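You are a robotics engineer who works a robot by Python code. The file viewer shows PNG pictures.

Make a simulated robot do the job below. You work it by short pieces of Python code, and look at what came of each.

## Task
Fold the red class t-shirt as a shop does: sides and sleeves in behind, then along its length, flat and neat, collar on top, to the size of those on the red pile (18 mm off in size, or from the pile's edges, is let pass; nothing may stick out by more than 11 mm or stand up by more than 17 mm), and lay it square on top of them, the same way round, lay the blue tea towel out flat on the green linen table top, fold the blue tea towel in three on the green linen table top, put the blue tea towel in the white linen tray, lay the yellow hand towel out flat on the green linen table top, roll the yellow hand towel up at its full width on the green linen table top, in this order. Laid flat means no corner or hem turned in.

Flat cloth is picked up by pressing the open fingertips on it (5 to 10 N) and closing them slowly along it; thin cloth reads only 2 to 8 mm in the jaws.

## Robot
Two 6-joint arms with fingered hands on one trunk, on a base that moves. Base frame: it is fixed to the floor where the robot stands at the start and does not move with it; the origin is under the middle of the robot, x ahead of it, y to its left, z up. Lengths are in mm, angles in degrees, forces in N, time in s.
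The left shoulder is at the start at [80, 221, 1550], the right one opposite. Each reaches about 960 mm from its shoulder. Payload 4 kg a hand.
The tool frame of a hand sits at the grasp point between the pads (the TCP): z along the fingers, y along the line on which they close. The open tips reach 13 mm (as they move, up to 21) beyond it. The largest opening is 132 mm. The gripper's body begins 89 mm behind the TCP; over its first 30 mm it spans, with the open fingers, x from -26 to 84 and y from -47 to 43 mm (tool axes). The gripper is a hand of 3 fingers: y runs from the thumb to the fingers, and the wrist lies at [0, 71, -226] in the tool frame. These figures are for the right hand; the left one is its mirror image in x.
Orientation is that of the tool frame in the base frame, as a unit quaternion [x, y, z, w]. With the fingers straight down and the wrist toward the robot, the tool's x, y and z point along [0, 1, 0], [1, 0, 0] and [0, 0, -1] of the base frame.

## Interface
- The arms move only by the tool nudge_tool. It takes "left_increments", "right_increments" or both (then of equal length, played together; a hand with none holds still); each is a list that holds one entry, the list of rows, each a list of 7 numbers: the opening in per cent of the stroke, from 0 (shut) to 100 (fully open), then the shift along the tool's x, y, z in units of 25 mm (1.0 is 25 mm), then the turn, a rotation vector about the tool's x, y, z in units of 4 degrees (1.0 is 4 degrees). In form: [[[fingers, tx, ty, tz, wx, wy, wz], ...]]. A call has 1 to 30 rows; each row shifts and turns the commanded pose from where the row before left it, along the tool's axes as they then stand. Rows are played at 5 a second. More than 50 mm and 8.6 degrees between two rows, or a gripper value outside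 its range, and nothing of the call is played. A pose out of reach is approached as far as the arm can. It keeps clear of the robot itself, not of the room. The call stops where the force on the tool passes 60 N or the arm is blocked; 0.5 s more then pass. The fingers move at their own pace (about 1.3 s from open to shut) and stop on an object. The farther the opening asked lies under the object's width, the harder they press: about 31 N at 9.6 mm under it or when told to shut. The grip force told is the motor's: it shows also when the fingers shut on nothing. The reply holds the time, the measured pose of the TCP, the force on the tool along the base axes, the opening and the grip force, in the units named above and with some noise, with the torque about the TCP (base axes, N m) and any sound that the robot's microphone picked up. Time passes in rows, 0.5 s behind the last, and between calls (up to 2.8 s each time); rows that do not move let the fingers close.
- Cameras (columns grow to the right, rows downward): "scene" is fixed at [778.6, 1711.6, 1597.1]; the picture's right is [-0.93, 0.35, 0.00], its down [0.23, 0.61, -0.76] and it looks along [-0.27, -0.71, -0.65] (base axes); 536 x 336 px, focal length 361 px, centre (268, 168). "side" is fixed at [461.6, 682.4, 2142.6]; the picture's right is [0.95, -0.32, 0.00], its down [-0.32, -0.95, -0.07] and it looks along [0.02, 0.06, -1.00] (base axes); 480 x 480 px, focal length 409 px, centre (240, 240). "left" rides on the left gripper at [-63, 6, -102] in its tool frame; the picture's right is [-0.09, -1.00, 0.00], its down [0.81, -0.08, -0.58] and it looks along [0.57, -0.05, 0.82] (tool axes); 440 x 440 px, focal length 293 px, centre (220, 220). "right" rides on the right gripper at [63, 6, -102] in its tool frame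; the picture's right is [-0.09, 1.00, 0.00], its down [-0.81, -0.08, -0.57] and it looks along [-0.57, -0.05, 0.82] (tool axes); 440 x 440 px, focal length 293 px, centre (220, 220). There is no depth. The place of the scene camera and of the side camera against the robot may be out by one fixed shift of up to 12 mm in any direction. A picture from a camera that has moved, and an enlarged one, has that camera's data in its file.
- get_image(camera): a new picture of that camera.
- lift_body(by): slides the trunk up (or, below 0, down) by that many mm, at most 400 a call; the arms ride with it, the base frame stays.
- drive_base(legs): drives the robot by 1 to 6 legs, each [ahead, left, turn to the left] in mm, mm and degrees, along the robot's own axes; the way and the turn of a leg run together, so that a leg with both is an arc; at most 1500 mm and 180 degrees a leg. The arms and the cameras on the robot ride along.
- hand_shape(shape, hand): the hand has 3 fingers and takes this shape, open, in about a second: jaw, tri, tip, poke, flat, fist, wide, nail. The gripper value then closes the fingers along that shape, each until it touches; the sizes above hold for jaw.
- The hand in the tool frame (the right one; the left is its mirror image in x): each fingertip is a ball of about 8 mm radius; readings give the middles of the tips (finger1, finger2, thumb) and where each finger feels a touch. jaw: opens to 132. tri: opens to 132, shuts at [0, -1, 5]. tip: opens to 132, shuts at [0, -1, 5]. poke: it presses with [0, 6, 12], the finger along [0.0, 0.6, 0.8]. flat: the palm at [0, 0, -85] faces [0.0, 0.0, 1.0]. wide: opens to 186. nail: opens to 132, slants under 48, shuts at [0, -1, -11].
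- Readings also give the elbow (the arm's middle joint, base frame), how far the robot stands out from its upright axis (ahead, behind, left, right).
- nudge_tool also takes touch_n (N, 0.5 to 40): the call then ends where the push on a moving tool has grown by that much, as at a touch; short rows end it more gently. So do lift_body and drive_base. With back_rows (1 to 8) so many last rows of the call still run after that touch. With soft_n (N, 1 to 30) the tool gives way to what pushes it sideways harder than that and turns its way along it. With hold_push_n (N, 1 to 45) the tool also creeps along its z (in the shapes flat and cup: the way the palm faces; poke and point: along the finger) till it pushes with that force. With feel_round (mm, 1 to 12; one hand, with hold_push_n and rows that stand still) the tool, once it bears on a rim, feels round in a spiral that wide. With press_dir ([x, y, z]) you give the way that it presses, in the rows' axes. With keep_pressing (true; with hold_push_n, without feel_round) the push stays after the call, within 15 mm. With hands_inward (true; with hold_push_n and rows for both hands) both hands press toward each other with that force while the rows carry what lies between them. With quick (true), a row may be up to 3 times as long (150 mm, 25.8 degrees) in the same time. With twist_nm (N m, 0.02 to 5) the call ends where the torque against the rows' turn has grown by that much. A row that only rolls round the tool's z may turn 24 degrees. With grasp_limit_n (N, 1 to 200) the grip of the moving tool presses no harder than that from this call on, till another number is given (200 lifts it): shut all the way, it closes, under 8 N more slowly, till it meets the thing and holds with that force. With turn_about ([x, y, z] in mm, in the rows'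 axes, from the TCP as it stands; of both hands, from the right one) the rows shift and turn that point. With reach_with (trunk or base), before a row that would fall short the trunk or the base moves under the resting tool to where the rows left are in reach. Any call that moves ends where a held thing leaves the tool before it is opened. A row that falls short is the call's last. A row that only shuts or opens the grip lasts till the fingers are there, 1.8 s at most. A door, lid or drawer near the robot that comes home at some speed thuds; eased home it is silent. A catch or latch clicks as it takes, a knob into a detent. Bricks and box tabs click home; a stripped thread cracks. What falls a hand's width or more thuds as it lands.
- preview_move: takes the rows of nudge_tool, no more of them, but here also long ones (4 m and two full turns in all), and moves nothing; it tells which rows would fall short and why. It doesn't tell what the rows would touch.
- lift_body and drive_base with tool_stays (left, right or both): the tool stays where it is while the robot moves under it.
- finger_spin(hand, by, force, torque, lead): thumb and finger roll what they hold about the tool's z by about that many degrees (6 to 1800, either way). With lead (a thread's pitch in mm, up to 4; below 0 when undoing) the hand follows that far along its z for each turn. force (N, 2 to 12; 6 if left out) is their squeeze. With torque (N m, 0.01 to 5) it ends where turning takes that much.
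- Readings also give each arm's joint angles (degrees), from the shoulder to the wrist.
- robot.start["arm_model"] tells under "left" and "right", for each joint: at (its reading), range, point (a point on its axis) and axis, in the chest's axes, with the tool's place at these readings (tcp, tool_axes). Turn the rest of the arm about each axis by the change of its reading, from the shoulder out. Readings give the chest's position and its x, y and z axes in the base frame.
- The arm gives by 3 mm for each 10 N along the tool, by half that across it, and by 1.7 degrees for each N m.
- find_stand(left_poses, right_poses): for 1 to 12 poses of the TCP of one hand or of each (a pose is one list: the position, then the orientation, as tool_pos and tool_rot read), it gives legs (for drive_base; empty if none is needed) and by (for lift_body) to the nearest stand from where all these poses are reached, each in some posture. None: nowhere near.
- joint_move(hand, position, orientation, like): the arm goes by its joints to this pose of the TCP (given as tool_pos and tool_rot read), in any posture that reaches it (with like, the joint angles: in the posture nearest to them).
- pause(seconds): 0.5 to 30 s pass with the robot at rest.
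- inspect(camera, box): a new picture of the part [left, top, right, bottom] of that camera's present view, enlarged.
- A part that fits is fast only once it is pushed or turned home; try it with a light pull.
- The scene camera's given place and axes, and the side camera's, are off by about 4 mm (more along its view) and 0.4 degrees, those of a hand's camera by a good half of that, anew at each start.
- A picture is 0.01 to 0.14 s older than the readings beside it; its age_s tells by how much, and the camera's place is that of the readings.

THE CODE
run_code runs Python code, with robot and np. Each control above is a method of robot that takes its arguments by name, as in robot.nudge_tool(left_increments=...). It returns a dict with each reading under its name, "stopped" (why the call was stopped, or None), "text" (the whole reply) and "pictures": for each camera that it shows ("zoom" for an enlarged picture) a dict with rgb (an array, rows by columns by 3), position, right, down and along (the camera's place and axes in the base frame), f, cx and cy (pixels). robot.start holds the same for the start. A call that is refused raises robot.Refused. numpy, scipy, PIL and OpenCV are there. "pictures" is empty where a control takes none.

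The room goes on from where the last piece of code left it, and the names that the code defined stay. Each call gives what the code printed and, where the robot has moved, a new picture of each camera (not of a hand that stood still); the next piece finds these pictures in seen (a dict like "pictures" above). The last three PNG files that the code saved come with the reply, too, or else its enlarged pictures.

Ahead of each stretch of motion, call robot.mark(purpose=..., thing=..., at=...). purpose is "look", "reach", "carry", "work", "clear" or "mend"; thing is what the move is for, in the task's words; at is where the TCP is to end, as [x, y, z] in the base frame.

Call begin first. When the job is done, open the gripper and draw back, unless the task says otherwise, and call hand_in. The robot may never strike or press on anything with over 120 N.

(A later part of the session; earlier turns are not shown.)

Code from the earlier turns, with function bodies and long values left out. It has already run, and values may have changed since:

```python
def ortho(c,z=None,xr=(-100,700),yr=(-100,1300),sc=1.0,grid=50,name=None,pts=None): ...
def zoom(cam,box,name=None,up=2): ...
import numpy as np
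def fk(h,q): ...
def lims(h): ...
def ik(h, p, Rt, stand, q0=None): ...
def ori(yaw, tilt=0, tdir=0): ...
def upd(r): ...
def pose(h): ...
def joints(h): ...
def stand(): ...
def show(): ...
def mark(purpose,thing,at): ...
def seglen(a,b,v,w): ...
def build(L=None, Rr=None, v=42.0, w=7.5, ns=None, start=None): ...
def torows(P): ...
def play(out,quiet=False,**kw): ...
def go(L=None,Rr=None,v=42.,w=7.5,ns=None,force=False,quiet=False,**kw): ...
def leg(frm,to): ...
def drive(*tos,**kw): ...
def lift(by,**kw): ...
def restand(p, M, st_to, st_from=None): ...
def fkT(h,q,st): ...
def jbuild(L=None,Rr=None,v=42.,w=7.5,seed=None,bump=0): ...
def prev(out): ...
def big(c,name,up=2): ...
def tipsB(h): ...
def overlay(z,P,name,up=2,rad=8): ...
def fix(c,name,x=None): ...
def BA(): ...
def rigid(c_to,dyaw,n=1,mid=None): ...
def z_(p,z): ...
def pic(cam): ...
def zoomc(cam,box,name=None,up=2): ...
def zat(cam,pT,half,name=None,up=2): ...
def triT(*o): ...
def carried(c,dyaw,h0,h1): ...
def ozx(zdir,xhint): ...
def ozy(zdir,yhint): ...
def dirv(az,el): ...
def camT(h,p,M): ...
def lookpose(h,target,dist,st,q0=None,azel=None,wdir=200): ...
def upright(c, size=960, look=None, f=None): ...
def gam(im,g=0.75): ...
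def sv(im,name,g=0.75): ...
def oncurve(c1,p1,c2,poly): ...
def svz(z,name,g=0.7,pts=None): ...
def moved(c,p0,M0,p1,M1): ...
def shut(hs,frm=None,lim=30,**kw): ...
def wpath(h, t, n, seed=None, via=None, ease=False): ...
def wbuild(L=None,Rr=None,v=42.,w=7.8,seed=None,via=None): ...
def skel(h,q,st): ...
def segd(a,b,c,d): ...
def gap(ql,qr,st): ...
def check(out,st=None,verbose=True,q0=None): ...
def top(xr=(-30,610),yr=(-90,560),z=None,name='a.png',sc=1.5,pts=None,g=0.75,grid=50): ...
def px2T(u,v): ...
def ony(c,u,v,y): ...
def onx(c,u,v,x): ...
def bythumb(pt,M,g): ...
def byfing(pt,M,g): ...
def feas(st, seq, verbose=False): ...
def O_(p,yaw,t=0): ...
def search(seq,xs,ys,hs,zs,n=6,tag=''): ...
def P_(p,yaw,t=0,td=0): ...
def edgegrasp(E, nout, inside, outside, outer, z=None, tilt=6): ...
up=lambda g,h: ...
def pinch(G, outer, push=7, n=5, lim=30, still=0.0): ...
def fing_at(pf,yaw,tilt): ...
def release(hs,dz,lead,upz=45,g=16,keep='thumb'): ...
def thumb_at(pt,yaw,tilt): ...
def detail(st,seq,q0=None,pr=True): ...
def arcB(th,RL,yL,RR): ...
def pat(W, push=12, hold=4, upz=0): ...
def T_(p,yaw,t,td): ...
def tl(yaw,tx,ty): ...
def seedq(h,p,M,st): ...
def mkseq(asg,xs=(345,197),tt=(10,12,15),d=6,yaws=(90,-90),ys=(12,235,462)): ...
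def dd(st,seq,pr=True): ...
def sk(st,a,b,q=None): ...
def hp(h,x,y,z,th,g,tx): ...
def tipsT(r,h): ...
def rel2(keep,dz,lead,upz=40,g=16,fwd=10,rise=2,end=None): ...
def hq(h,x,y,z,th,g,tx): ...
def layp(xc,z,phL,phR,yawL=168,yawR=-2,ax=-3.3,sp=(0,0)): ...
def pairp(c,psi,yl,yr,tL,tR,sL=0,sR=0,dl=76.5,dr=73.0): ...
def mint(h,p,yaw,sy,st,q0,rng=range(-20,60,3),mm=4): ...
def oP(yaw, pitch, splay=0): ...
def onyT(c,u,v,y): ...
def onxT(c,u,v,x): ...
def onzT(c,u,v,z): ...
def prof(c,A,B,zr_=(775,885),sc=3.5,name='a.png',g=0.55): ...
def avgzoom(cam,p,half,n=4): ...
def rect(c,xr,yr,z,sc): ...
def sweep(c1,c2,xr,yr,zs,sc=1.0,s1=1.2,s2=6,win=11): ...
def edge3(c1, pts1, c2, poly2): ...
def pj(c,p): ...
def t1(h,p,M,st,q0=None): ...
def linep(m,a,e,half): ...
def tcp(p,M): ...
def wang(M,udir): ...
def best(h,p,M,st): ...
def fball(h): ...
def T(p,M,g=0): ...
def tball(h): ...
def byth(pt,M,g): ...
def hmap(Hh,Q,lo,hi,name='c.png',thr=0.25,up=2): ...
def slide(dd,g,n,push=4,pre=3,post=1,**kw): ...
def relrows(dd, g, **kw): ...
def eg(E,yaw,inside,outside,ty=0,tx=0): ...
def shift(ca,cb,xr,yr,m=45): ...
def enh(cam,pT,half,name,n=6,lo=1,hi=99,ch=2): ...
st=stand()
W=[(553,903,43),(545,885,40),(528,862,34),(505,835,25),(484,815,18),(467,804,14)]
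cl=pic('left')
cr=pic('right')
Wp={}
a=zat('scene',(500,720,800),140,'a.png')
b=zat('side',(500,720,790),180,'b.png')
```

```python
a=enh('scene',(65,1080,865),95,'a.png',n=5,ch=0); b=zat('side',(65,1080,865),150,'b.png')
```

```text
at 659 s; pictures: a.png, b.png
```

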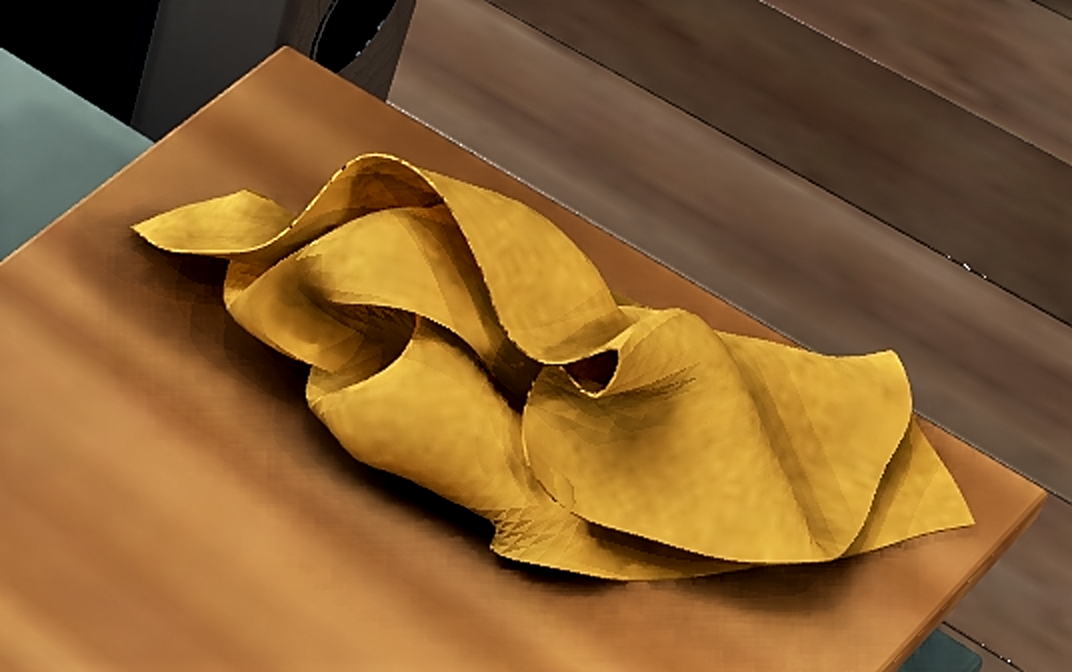

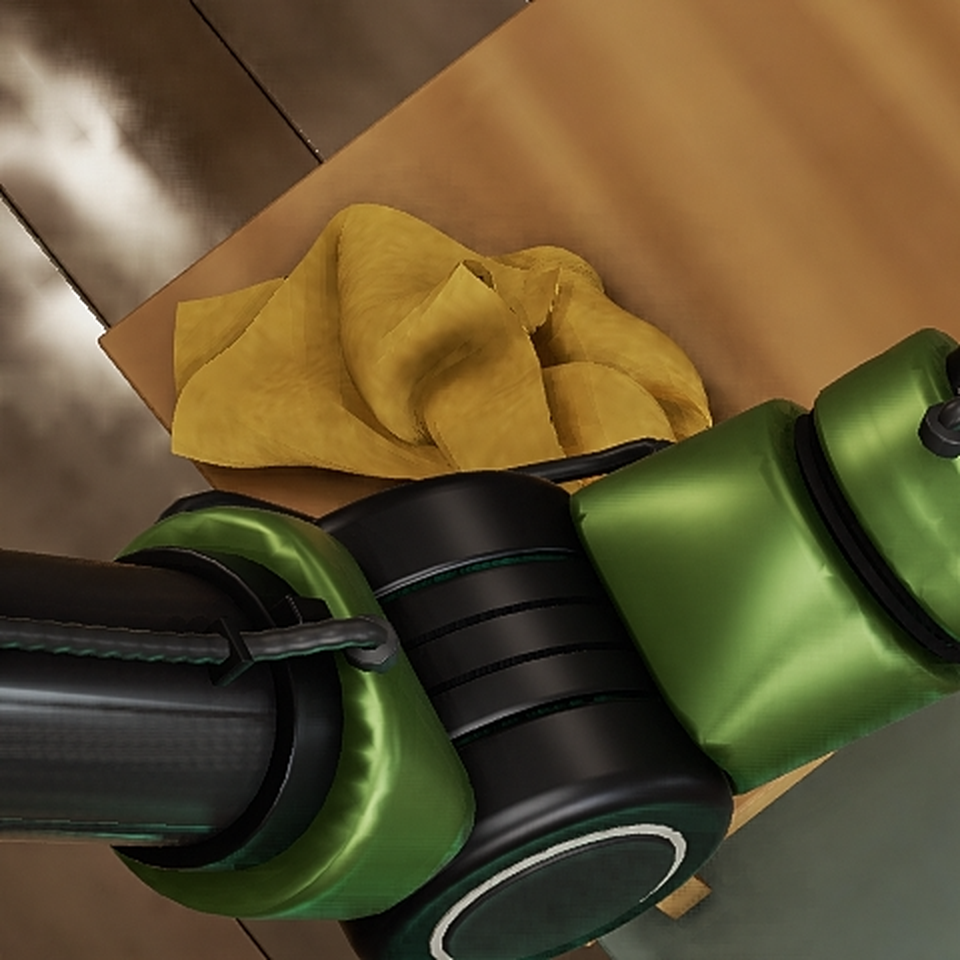

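```python
a=zat('scene',(65,1080,865),95)
print('C2',triT((a,893,350),(b,172,453)),'C3',triT((a,973,523),(b,175,302)))
print('board corner',triT((a,1047,490),(b,101,342)))
print('long edge from C2',edge3(b,[(178,400),(200,370),(240,340),(288,278),(320,225),(355,204),(400,212),(455,245)],a,[(893,350),(908,375),(912,415),(890,460),(868,515),(840,555),(800,563),(720,555),(640,535),(575,512),(535,470),(523,420),(540,372),(560,365)]))
print('short edge from C2',edge3(b,[(220,466),(300,468),(360,474),(410,478)],a,[(893,350),(850,355),(780,343),(720,330),(680,310),(620,305)]))
print('C3 edges',edge3(b,[(176,340),(174,380)],a,[(973,523),(945,468),(914,415)]),edge3(b,[(220,293),(280,279)],a,[(973,523),(910,538),(845,556)]))
a2=enh('scene',(20,1150,865),55,'a.png',n=5,ch=0); b2=enh('side',(20,1150,865),70,'b.png',n=5,ch=0)
```

```text
C2 (array([  -5.7, 1148.5,  865. ]), [0.6, 0.6]) C3 (array([  23.7, 1192.7,  852.7]), [1.5, 1.5])
board corner (array([  -3.5, 1199.3,  850.7]), [0.3, 0.3])
long edge from C2 [(array([   6.9, 1157.4,  871.5]), [0.7, 0.7]), (array([  17. , 1164.6,  865.4]), [0.0, 0.0]), (array([  32.1, 1168. ,  858.8]), [0.0, 0.0]), (array([  56.4, 1173.4,  860.5]), [0.0, 0.0]), (array([  75.2, 1176.4,  868.8]), [0.0, 0.0]), (array([  88. , 1173.6,  871.1]), [0.0, 0.0]), (array([  97.5, 1163.2,  870. ]), [0.1, 0.1]), (array([ 104.3, 1146.2,  865.7]), [0.1, 0.1])]
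short edge from C2 [(array([   2.7, 1138.4,  861.1]), [0.1, 0.1]), (array([  22.7, 1119. ,  867.1]), [0.0, 0.0]), (array([  36.9, 1102.1,  874.6]), [0.1, 0.1]), (array([  48.2, 1090.9,  875.6]), [0.3, 0.3])]
C3 edges [(array([  14.5, 1189.4,  842.7]), [0.0, 0.0]), (array([   6.3, 1178.6,  844.2]), [0.0, 0.0])] [(array([  35.8, 1187.1,  853.5]), [0.1, 0.1]), (array([  53.6, 1178.7,  853.4]), [0.0, 0.0])]
at 659 s; pictures: a.png, b.png
```

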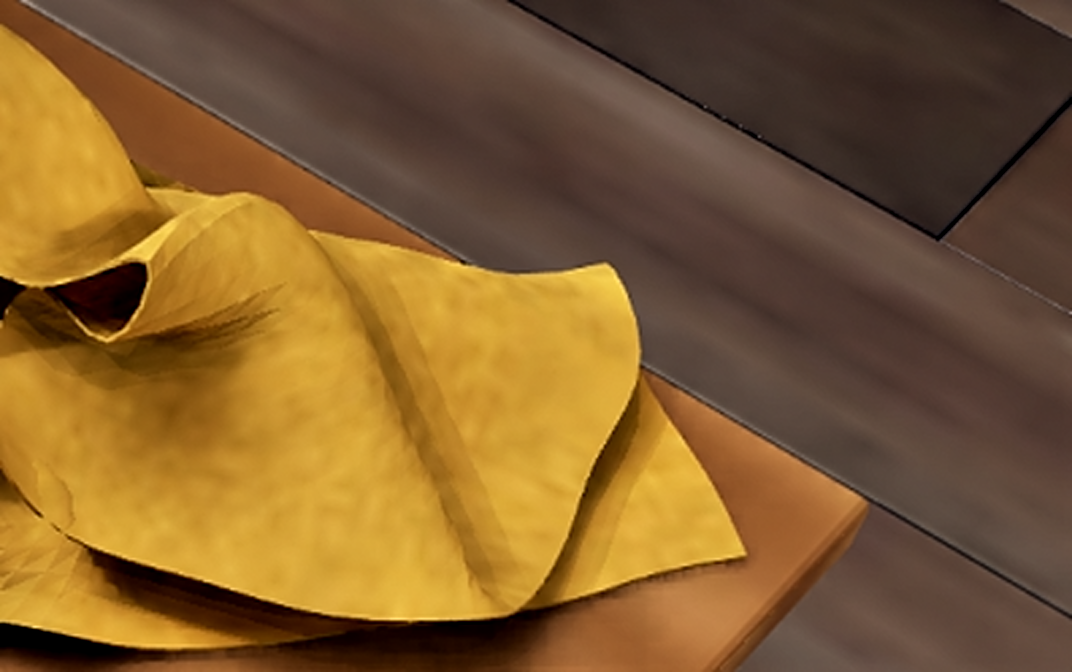

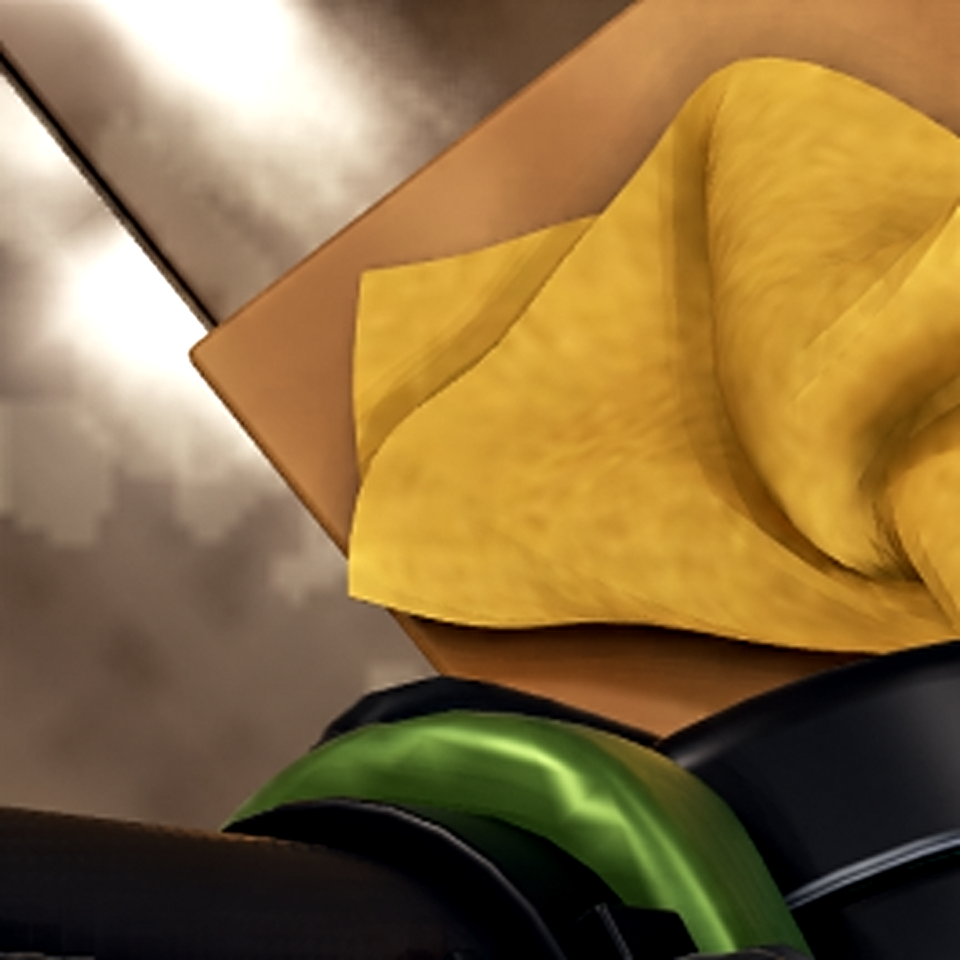

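```python
mark('reach','yellow hand towel',(-60,1000,1000))
r=go([(np.array([330,850,985.]),tl(0,45,-4),24),(np.array([250,880,1000.]),tl(-5,55,-6),24)],[(np.array([330,590,985.]),tl(0,45,4),24),(np.array([250,560,1000.]),tl(5,55,6),24)],v=40,quiet=True)
r=drive((-330,775,0),(-500,1000,0))
a=enh('scene',(80,1010,870),70,'a.png',n=4,ch=0); b=enh('side',(65,1075,865),135,'b.png',n=4,ch=0)
```

```text
t 665.2 stand [-5.0030e+02  1.0006e+03  6.0000e-01  1.4618e+03] stopped None
  left [ -79.  1167.8 1001.2] y [ 0.56 -0.03  0.83] z [ 0.82 -0.09 -0.56] w 31.1 g 0.1 F [ 0.6 -0.2  1. ] q [-12. -27. 136.  -0. -94.   6.]
  right [-78.1 847.4 997.2] y [0.56 0.03 0.83] z [ 0.82  0.09 -0.56] w 30.7 g 0.1 F [-0.1  0.5  0.2] q [-13. -27. 136.  -1. -93.   8.]
at 665 s; pictures: scene, right, left, side, a.png, b.png
```

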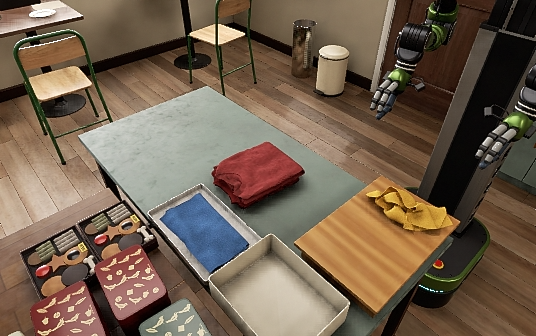

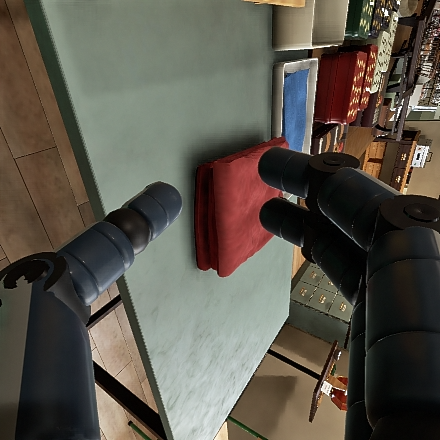

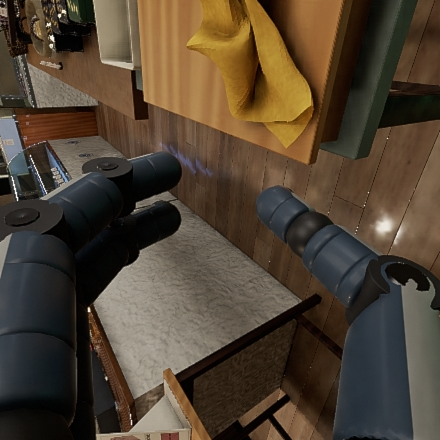

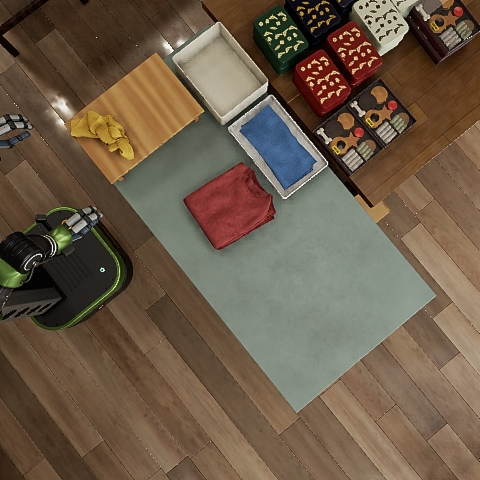

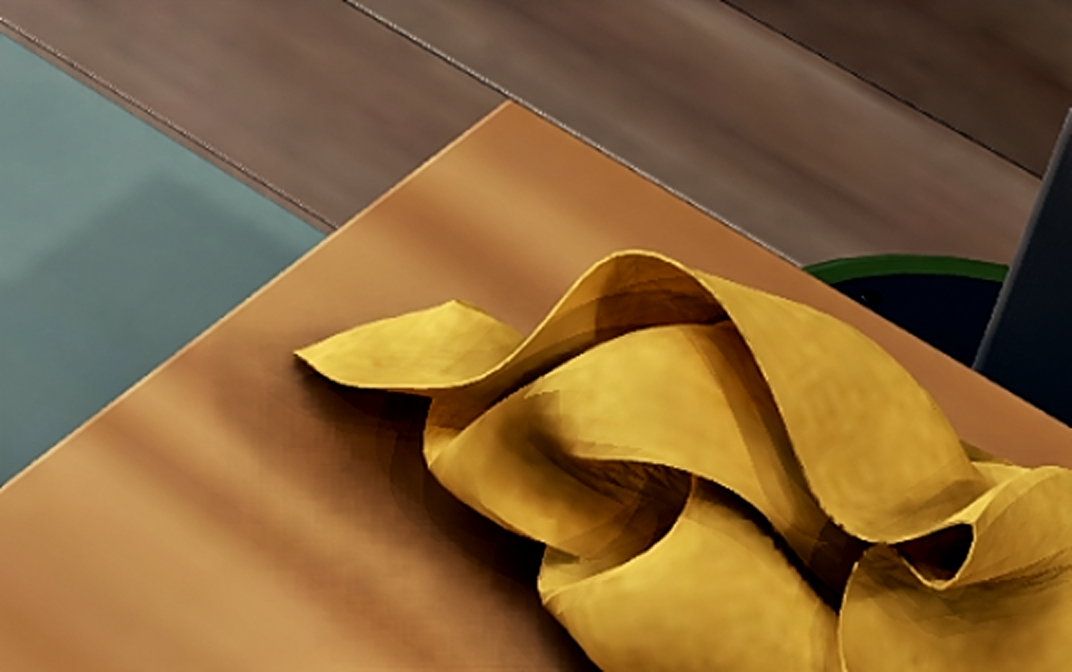

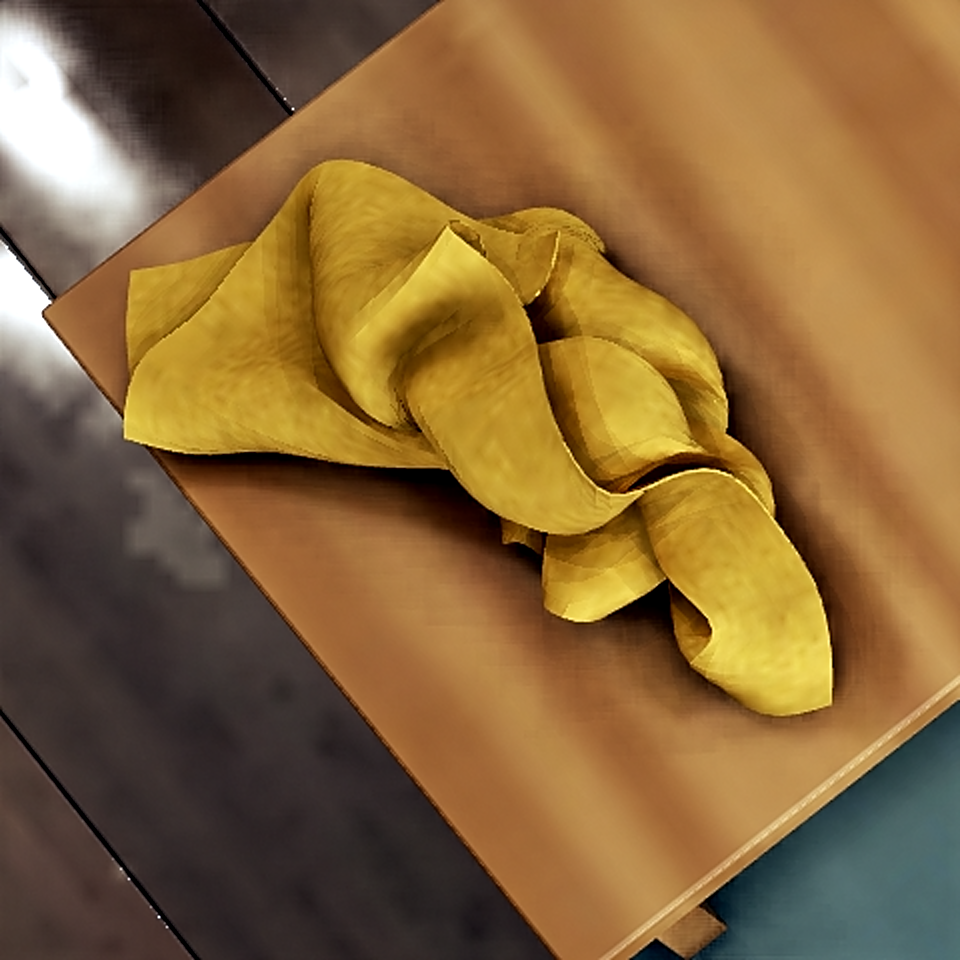

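```python
c=zoomc('left',[175,0,345,170],'c.png')
print('C1',triT((a,294,353),(b,832,704)),'kink',triT((a,455,300),(b,692,665)))
print('edge from C1',edge3(b,[(830,640),(810,570),(775,518),(740,480),(700,468),(660,482),(625,494),(590,480),(560,430),(540,345),(520,300),(485,258)],a,[(294,353),(330,380),(390,390),(460,385),(510,355),(560,300),(600,262),(640,252),(690,270),(730,320),(765,385),(800,470),(830,520),(875,543),(925,535),(970,523)]))
print('C3 edge',onzT(b,127,320,853),onzT(b,131,370,853),onzT(b,131,271,853))
```

```text
C1 (array([102.7, 968.7, 851.7]), [0.4, 0.4]) kink (array([ 81.1, 992.7, 871.6]), [2.6, 2.6])
edge from C1 [(array([113.6, 979.9, 862.3]), [0.0, 0.0]), (array([121.9, 994.4, 874.3]), [0.1, 0.1]), (array([ 123.5, 1007.9,  884.8]), [0.0, 0.0]), (array([ 122.7, 1018.1,  895. ]), [0.0, 0.0]), (array([ 116.5, 1023.2,  905. ]), [0.1, 0.1]), (array([ 105.8, 1024.1,  911.5]), [0.1, 0.1]), (array([  96.5, 1025.6,  915.9]), [0.0, 0.0]), (array([  91.7, 1033. ,  919.4]), [0.0, 0.0]), (array([  93.7, 1049. ,  919.5]), [0.0, 0.0]), (array([ 103.1, 1079.9,  900.8]), [0.0, 0.0]), (array([ 106.4, 1094.3,  898.7]), [0.0, 0.0]), (array([ 106.4, 1105.5,  907.3]), [0.0, 0.0])]
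C3 edge [  13.9 1182.4  853. ] [   5.9 1170.1  853. ] [  23.4 1193.1  853. ]
at 665 s; pictures: c.png
```

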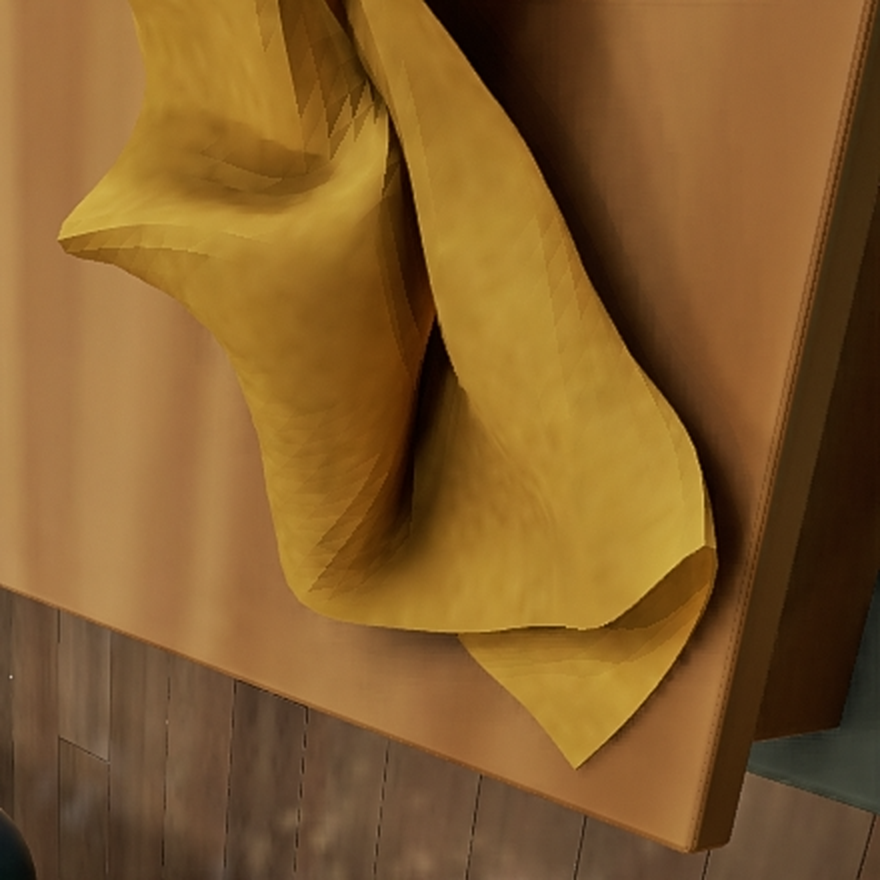

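```python
print('short edge',edge3(b,[(800,714),(770,714),(740,701),(712,682),(692,665)],a,[(294,353),(340,332),(400,315),(455,300)]))
print('board right edge',onzT(b,700,895,850),onzT(b,950,685,850),onzT(a,300,258,850),onzT(a,100,410,850))
print('under',triT((a,424,455),(b,775,512)),onzT(b,672,630,855),onzT(b,668,582,855))
q0={h:np.array(joints(h),float) for h in('left','right')}
for yaw in (75,90,100):
  for tilt in (0,20,42):
    M=ori(yaw,tilt,yaw)
    for pt in [(100,992,860),(102,942,860)]:
        p=byfing(pt,M,30)[0]; q,e,m=ik('right',p,M,stand(),q0['right']); print(yaw,tilt,pt,round(float(e)),round(m),q.round())
```

```text
short edge [(array([ 93.7, 971.7, 853.4]), [0.0, 0.0]), (array([ 87.2, 976.1, 855.8]), [0.1, 0.1]), (array([ 83.1, 982.3, 861.1]), [0.1, 0.1]), (array([ 80.6, 989. , 867.6]), [0.0, 0.0]), (array([ 81.1, 992.7, 871.6]), [2.6, 2.6])]
board right edge [ 39.5 949.6 850. ] [131.9 952.9 850. ] [ 76.5 950.6 850. ] [146.  950.7 850. ]
under (array([ 124.8, 1014.2,  871.1]), [0.8, 0.8]) [  80.2 1013.   855. ] [  87.8 1024.7  855. ]
75 0 (100, 992, 860) 0 8 [ -25.   37.   43.  -30. -107.  -51.]
75 0 (102, 942, 860) 0 8 [ -21.   32.   52.  -33. -107.  -57.]
75 20 (100, 992, 860) 0 16 [-19.  25.  63. -17. -99. -57.]
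75 20 (102, 942, 860) 0 16 [-13.  23.  66. -18. -99. -62.]
75 42 (100, 992, 860) 0 29 [-11.  18.  68.   2. -86. -64.]
75 42 (102, 942, 860) 0 29 [ -5.  17.  69.   2. -86. -70.]
90 0 (100, 992, 860) 0 15 [ -26.   34.   48.  -36. -100.  -64.]
90 0 (102, 942, 860) 0 15 [ -21.   30.   55.  -37. -100.  -70.]
90 20 (100, 992, 860) 0 21 [-18.  27.  60. -19. -94. -71.]
90 20 (102, 942, 860) 0 22 [-13.  25.  64. -19. -93. -77.]
90 42 (100, 992, 860) 0 32 [-10.  24.  59.   2. -83. -80.]
90 42 (102, 942, 860) 0 31 [ -4.  23.  61.   2. -84. -86.]
100 0 (100, 992, 860) 0 19 [-26.  33.  51. -38. -96. -73.]
100 0 (102, 942, 860) 0 20 [-21.  28.  58. -39. -95. -78.]
100 20 (100, 992, 860) 0 26 [-18.  28.  58. -20. -89. -81.]
100 20 (102, 942, 860) 0 26 [-13.  26.  62. -20. -89. -86.]
100 42 (100, 992, 860) 0 34 [ -9.  29.  52.   2. -81. -90.]
100 42 (102, 942, 860) 0 33 [ -4.  28.  54.   2. -82. -96.]
at 665 s; pictures: none, as the robot has not moved
```

```python
mark('reach','yellow hand towel',(100,940,855))
M1=ori(95,42,95)
r=go(None,[(np.array([10,880,965.]),ori(48,46,48),34),byfing((100,978,905),M1,40)],v=36,w=7.5)
cr=pic('right'); svz(cr,'c.png'); a=zat('scene',(100,975,870),80,'a.png')
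print(tipsT(r,'right')); print(pj(cr,(102.7,968.7,851.7)),pj(cr,(100,951,850)),pj(cr,(100,988,868)))
```

```text
t 669.0 stand [-5.0020e+02  1.0006e+03  6.0000e-01  1.4605e+03] stopped None
  left [ -76.6 1166.7 1001.9] y [ 0.57 -0.03  0.82] z [ 0.82 -0.09 -0.57] w 31.1 g 0.0 F [-1.5  0.3 -0.5] q [-12. -27. 136.  -0. -94.   6.]
  right [103.5 946.6 885.2] y [-0.06  0.74  0.67] z [-0.06  0.67 -0.74] w 51.2 g 0.0 F [-0.   0.8  0.8] q [ -7.  24.  66.   2. -90. -88.]
[array([ 88.9, 973.6, 904.5]), array([112.9, 976.5, 903.4]), array([105.5, 923.3, 858.9])]
[417.18575736 329.2961385 ] [356.3341655  336.64917503] [514.44913077 315.07934878]
at 669 s; pictures: scene, right, side, c.png, a.png
```

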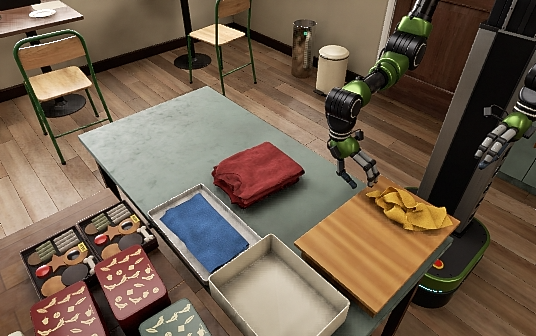

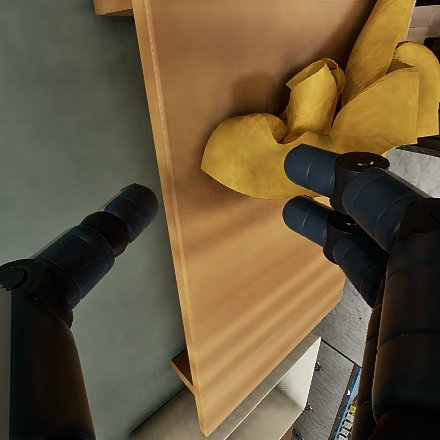

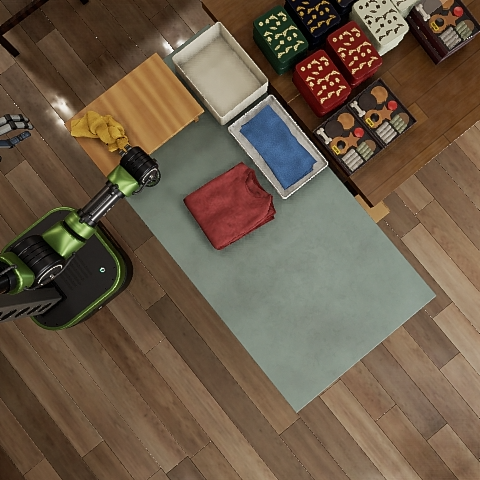

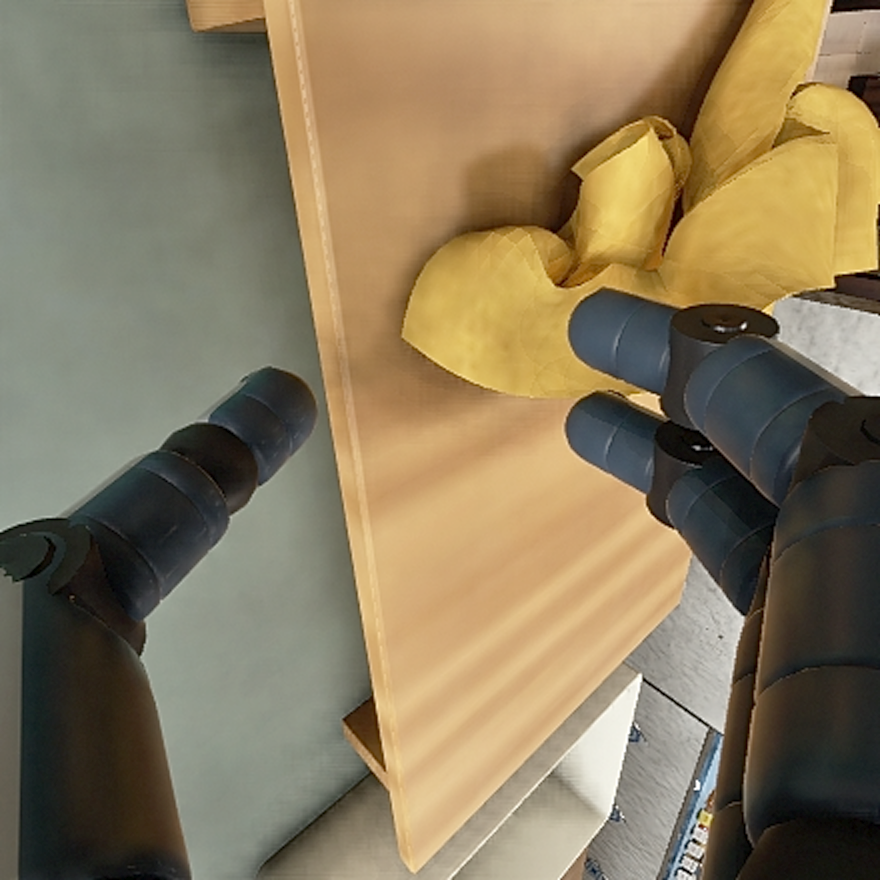

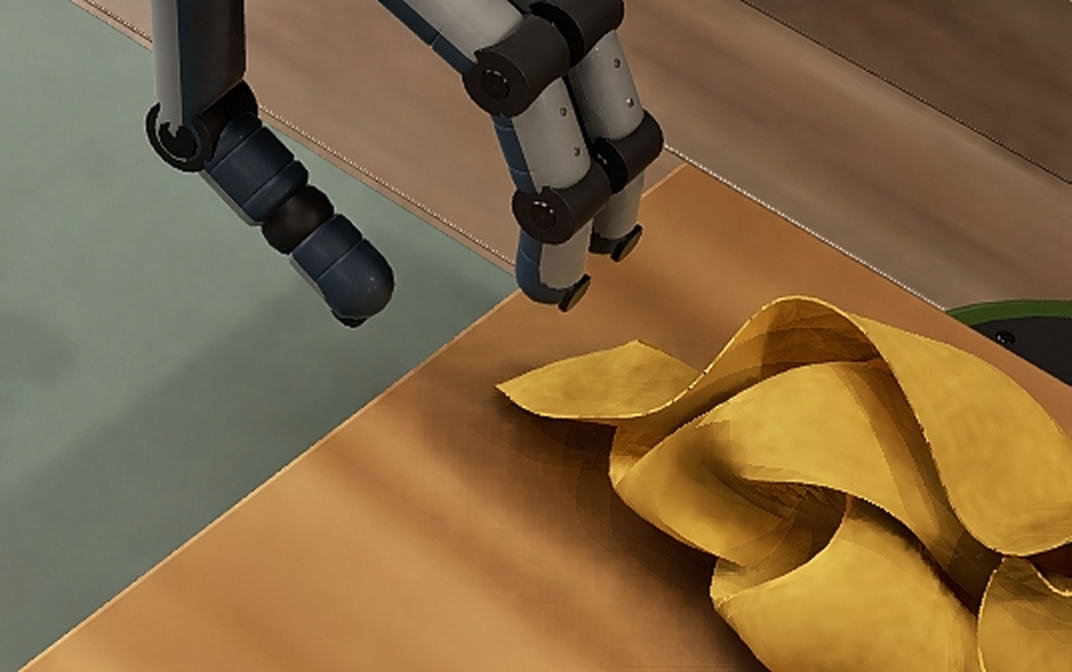

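```python
print(onzT(cr,402,337,851.7),onzT(cr,342,337,850),onzT(cr,303,60,850),onzT(cr,388,700,850))
r=go(None,[byfing((102.5,984,885),M1,40),byfing((102.5,985,866),M1,40),byfing((102.5,985,859),M1,40)],v=[14,8,4],ns=[0,0,2])
print(tipsT(r,'right'))
cr=pic('right'); svz(cr,'c.png'); a=zat('scene',(100,965,860),70,'a.png')
```

```text
[103.3 963.6 851.7] [ 98.9 947.  850. ] [ 43.5 946.3 850. ] [238.8 946.5 850. ]
t 671.1 stand [-5.0020e+02  1.0006e+03  6.0000e-01  1.4605e+03] stopped None
  left [ -76.7 1166.7 1001.9] y [ 0.57 -0.03  0.82] z [ 0.82 -0.09 -0.57] w 31.1 g 0.0 F [-0.3 -0.5 -0.2] q [-12. -27. 136.  -0. -94.   6.]
  right [107.3 957.5 839.6] y [-0.07  0.74  0.67] z [-0.05  0.67 -0.74] w 51.2 g 0.0 F [0.3 0.1 0.7] q [ -8.  27.  55.   2. -82. -87.]
[array([ 92.5, 984.6, 858.6]), array([116.6, 987.5, 857.6]), array([109.4, 934. , 813.5])]
at 671 s; pictures: scene, right, side, c.png, a.png
```

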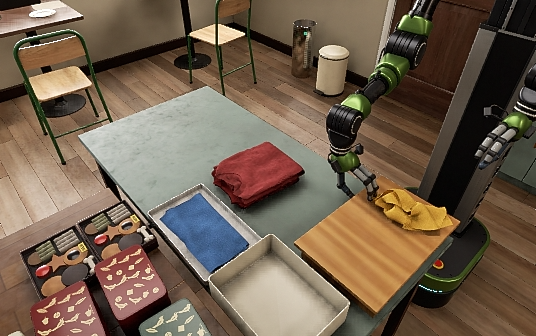

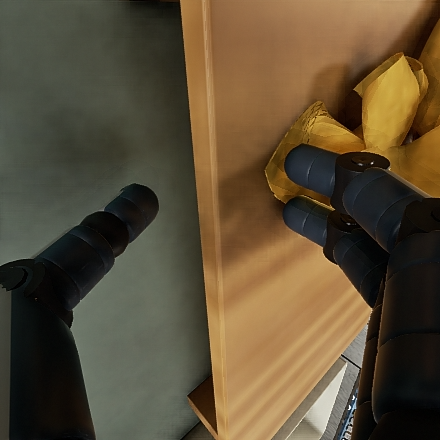

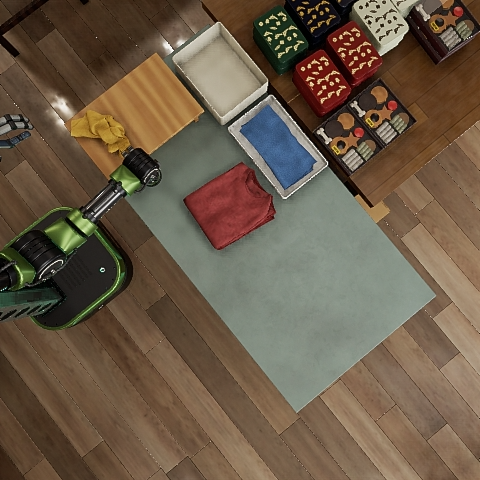

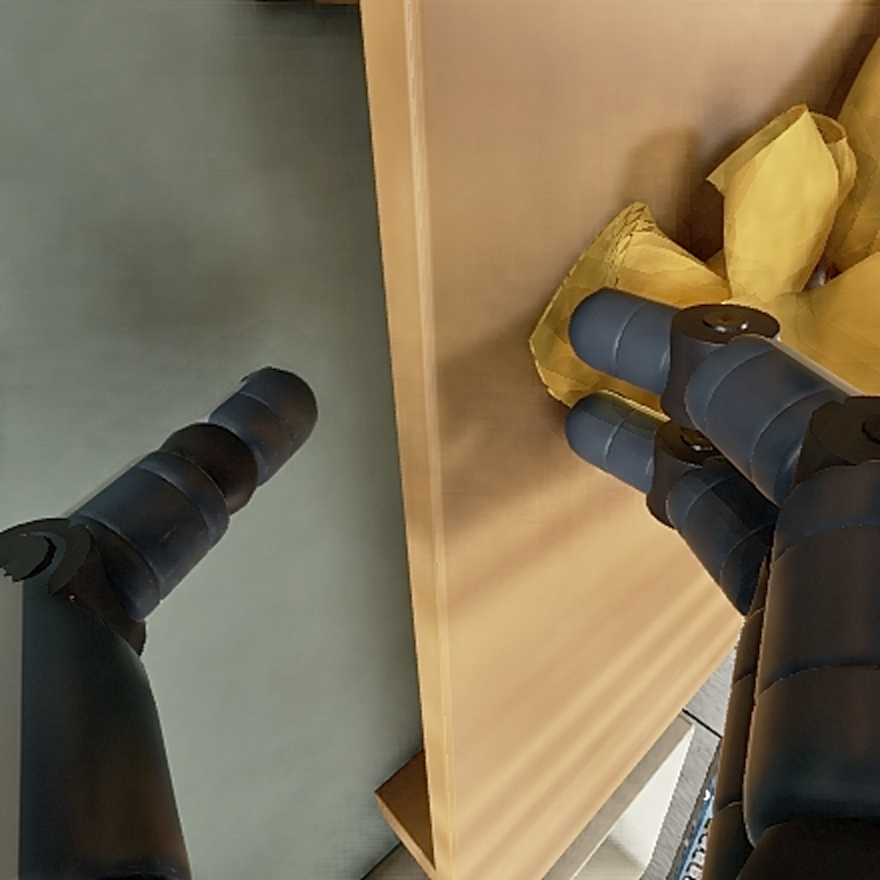

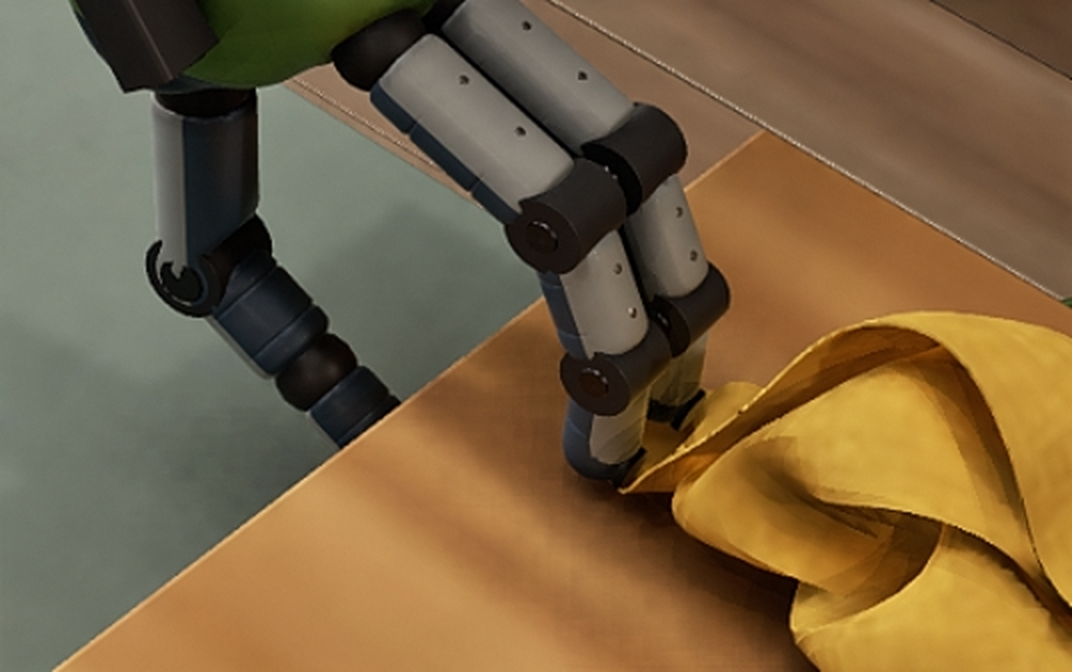

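```python
c2=zoomc('right',[245,85,385,225],'c.png'); b=zat('side',(100,985,860),60,'b.png')
for uv in [(530,340),(565,405),(640,203),(570,270)]: print(onzT(cr,*uv,853),onzT(cr,*uv,860))
```

```text
[ 92.3 968.2 853. ] [ 87.8 959.7 860. ]
[110.9 980.9 853. ] [104.4 971.1 860. ]
[ 72.8 999.4 853. ] [ 70.4 987.6 860. ]
[ 81.6 978.5 853. ] [ 78.2 969.  860. ]
at 671 s; pictures: c.png, b.png
```

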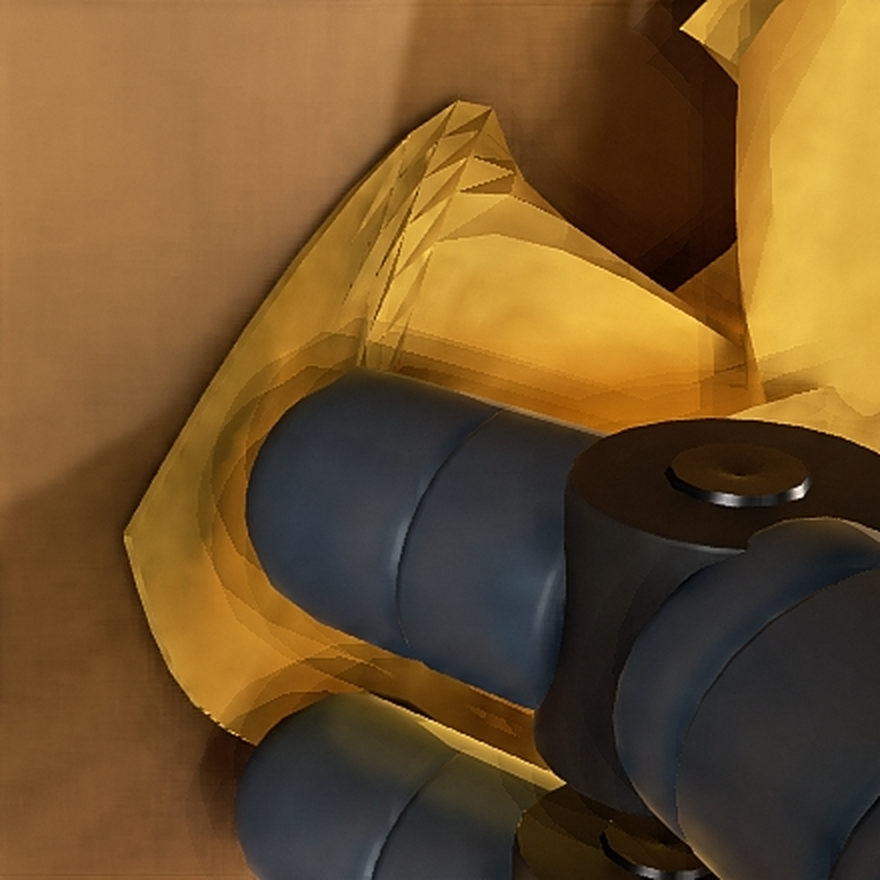

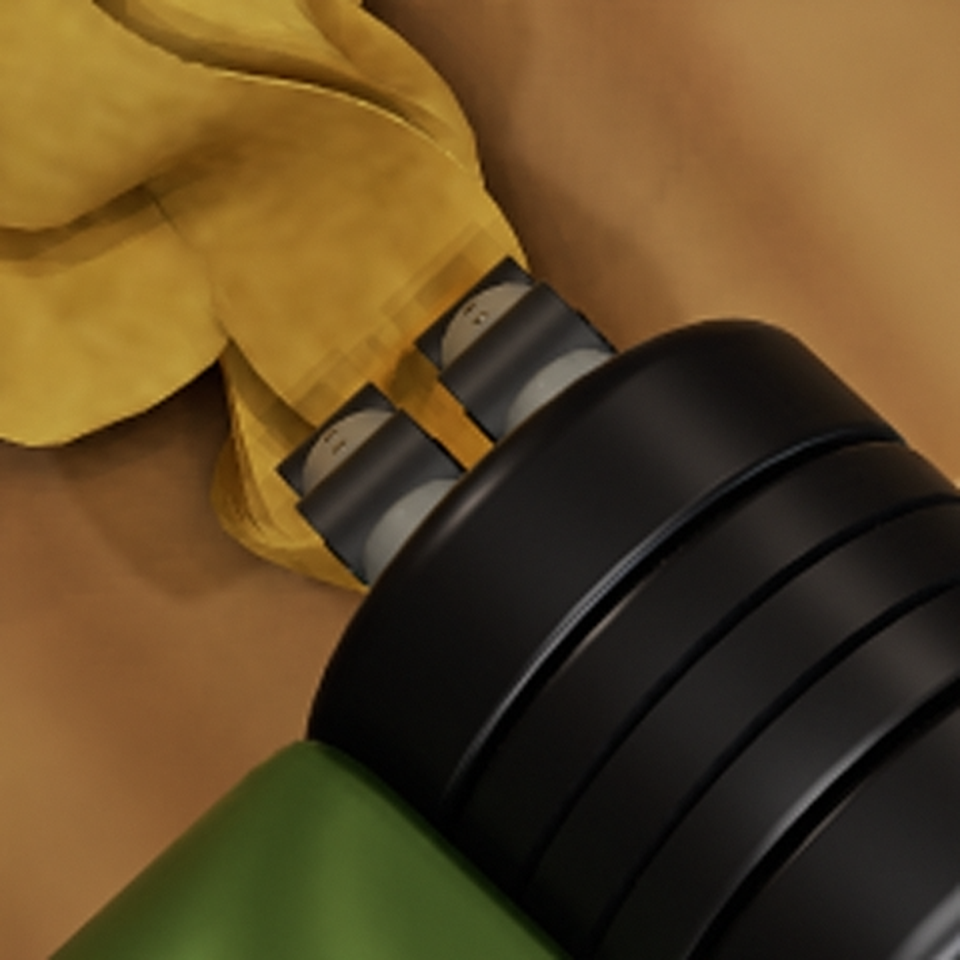

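```python
mark('work','yellow hand towel',(104,935,850))
pf=np.array([104.5,986,858.1])
r=go(None,[byfing(pf+[0,0,-1.2],M1,40),byfing(pf+[3,-31,-1.2],M1,26),byfing(pf+[3,-31,14],M1,26)],ns=[1,6,2])
print(tipsT(r,'right'))
cr=pic('right'); svz(cr,'c.png'); a=zat('scene',(100,955,860),70,'a.png')
```

```text
t 673.6 stand [-5.0020e+02  1.0006e+03  6.0000e-01  1.4605e+03] stopped None
  left [ -76.7 1166.6 1001.9] y [ 0.57 -0.03  0.82] z [ 0.82 -0.09 -0.57] w 31.1 g 0.1 F [0.  0.1 0.8] q [-12. -27. 136.  -0. -94.   6.]
  right [107.  933.  859.1] y [-0.07  0.74  0.67] z [-0.06  0.67 -0.74] w 33.5 g 0.1 F [-0.5  0.3 -0.1] q [ -6.  26.  60.   2. -86. -90.]
[array([ 92.7, 954.2, 871.9]), array([117.5, 955.9, 872. ]), array([108.1, 915.9, 839. ])]
at 674 s; pictures: scene, right, side, c.png, a.png
```

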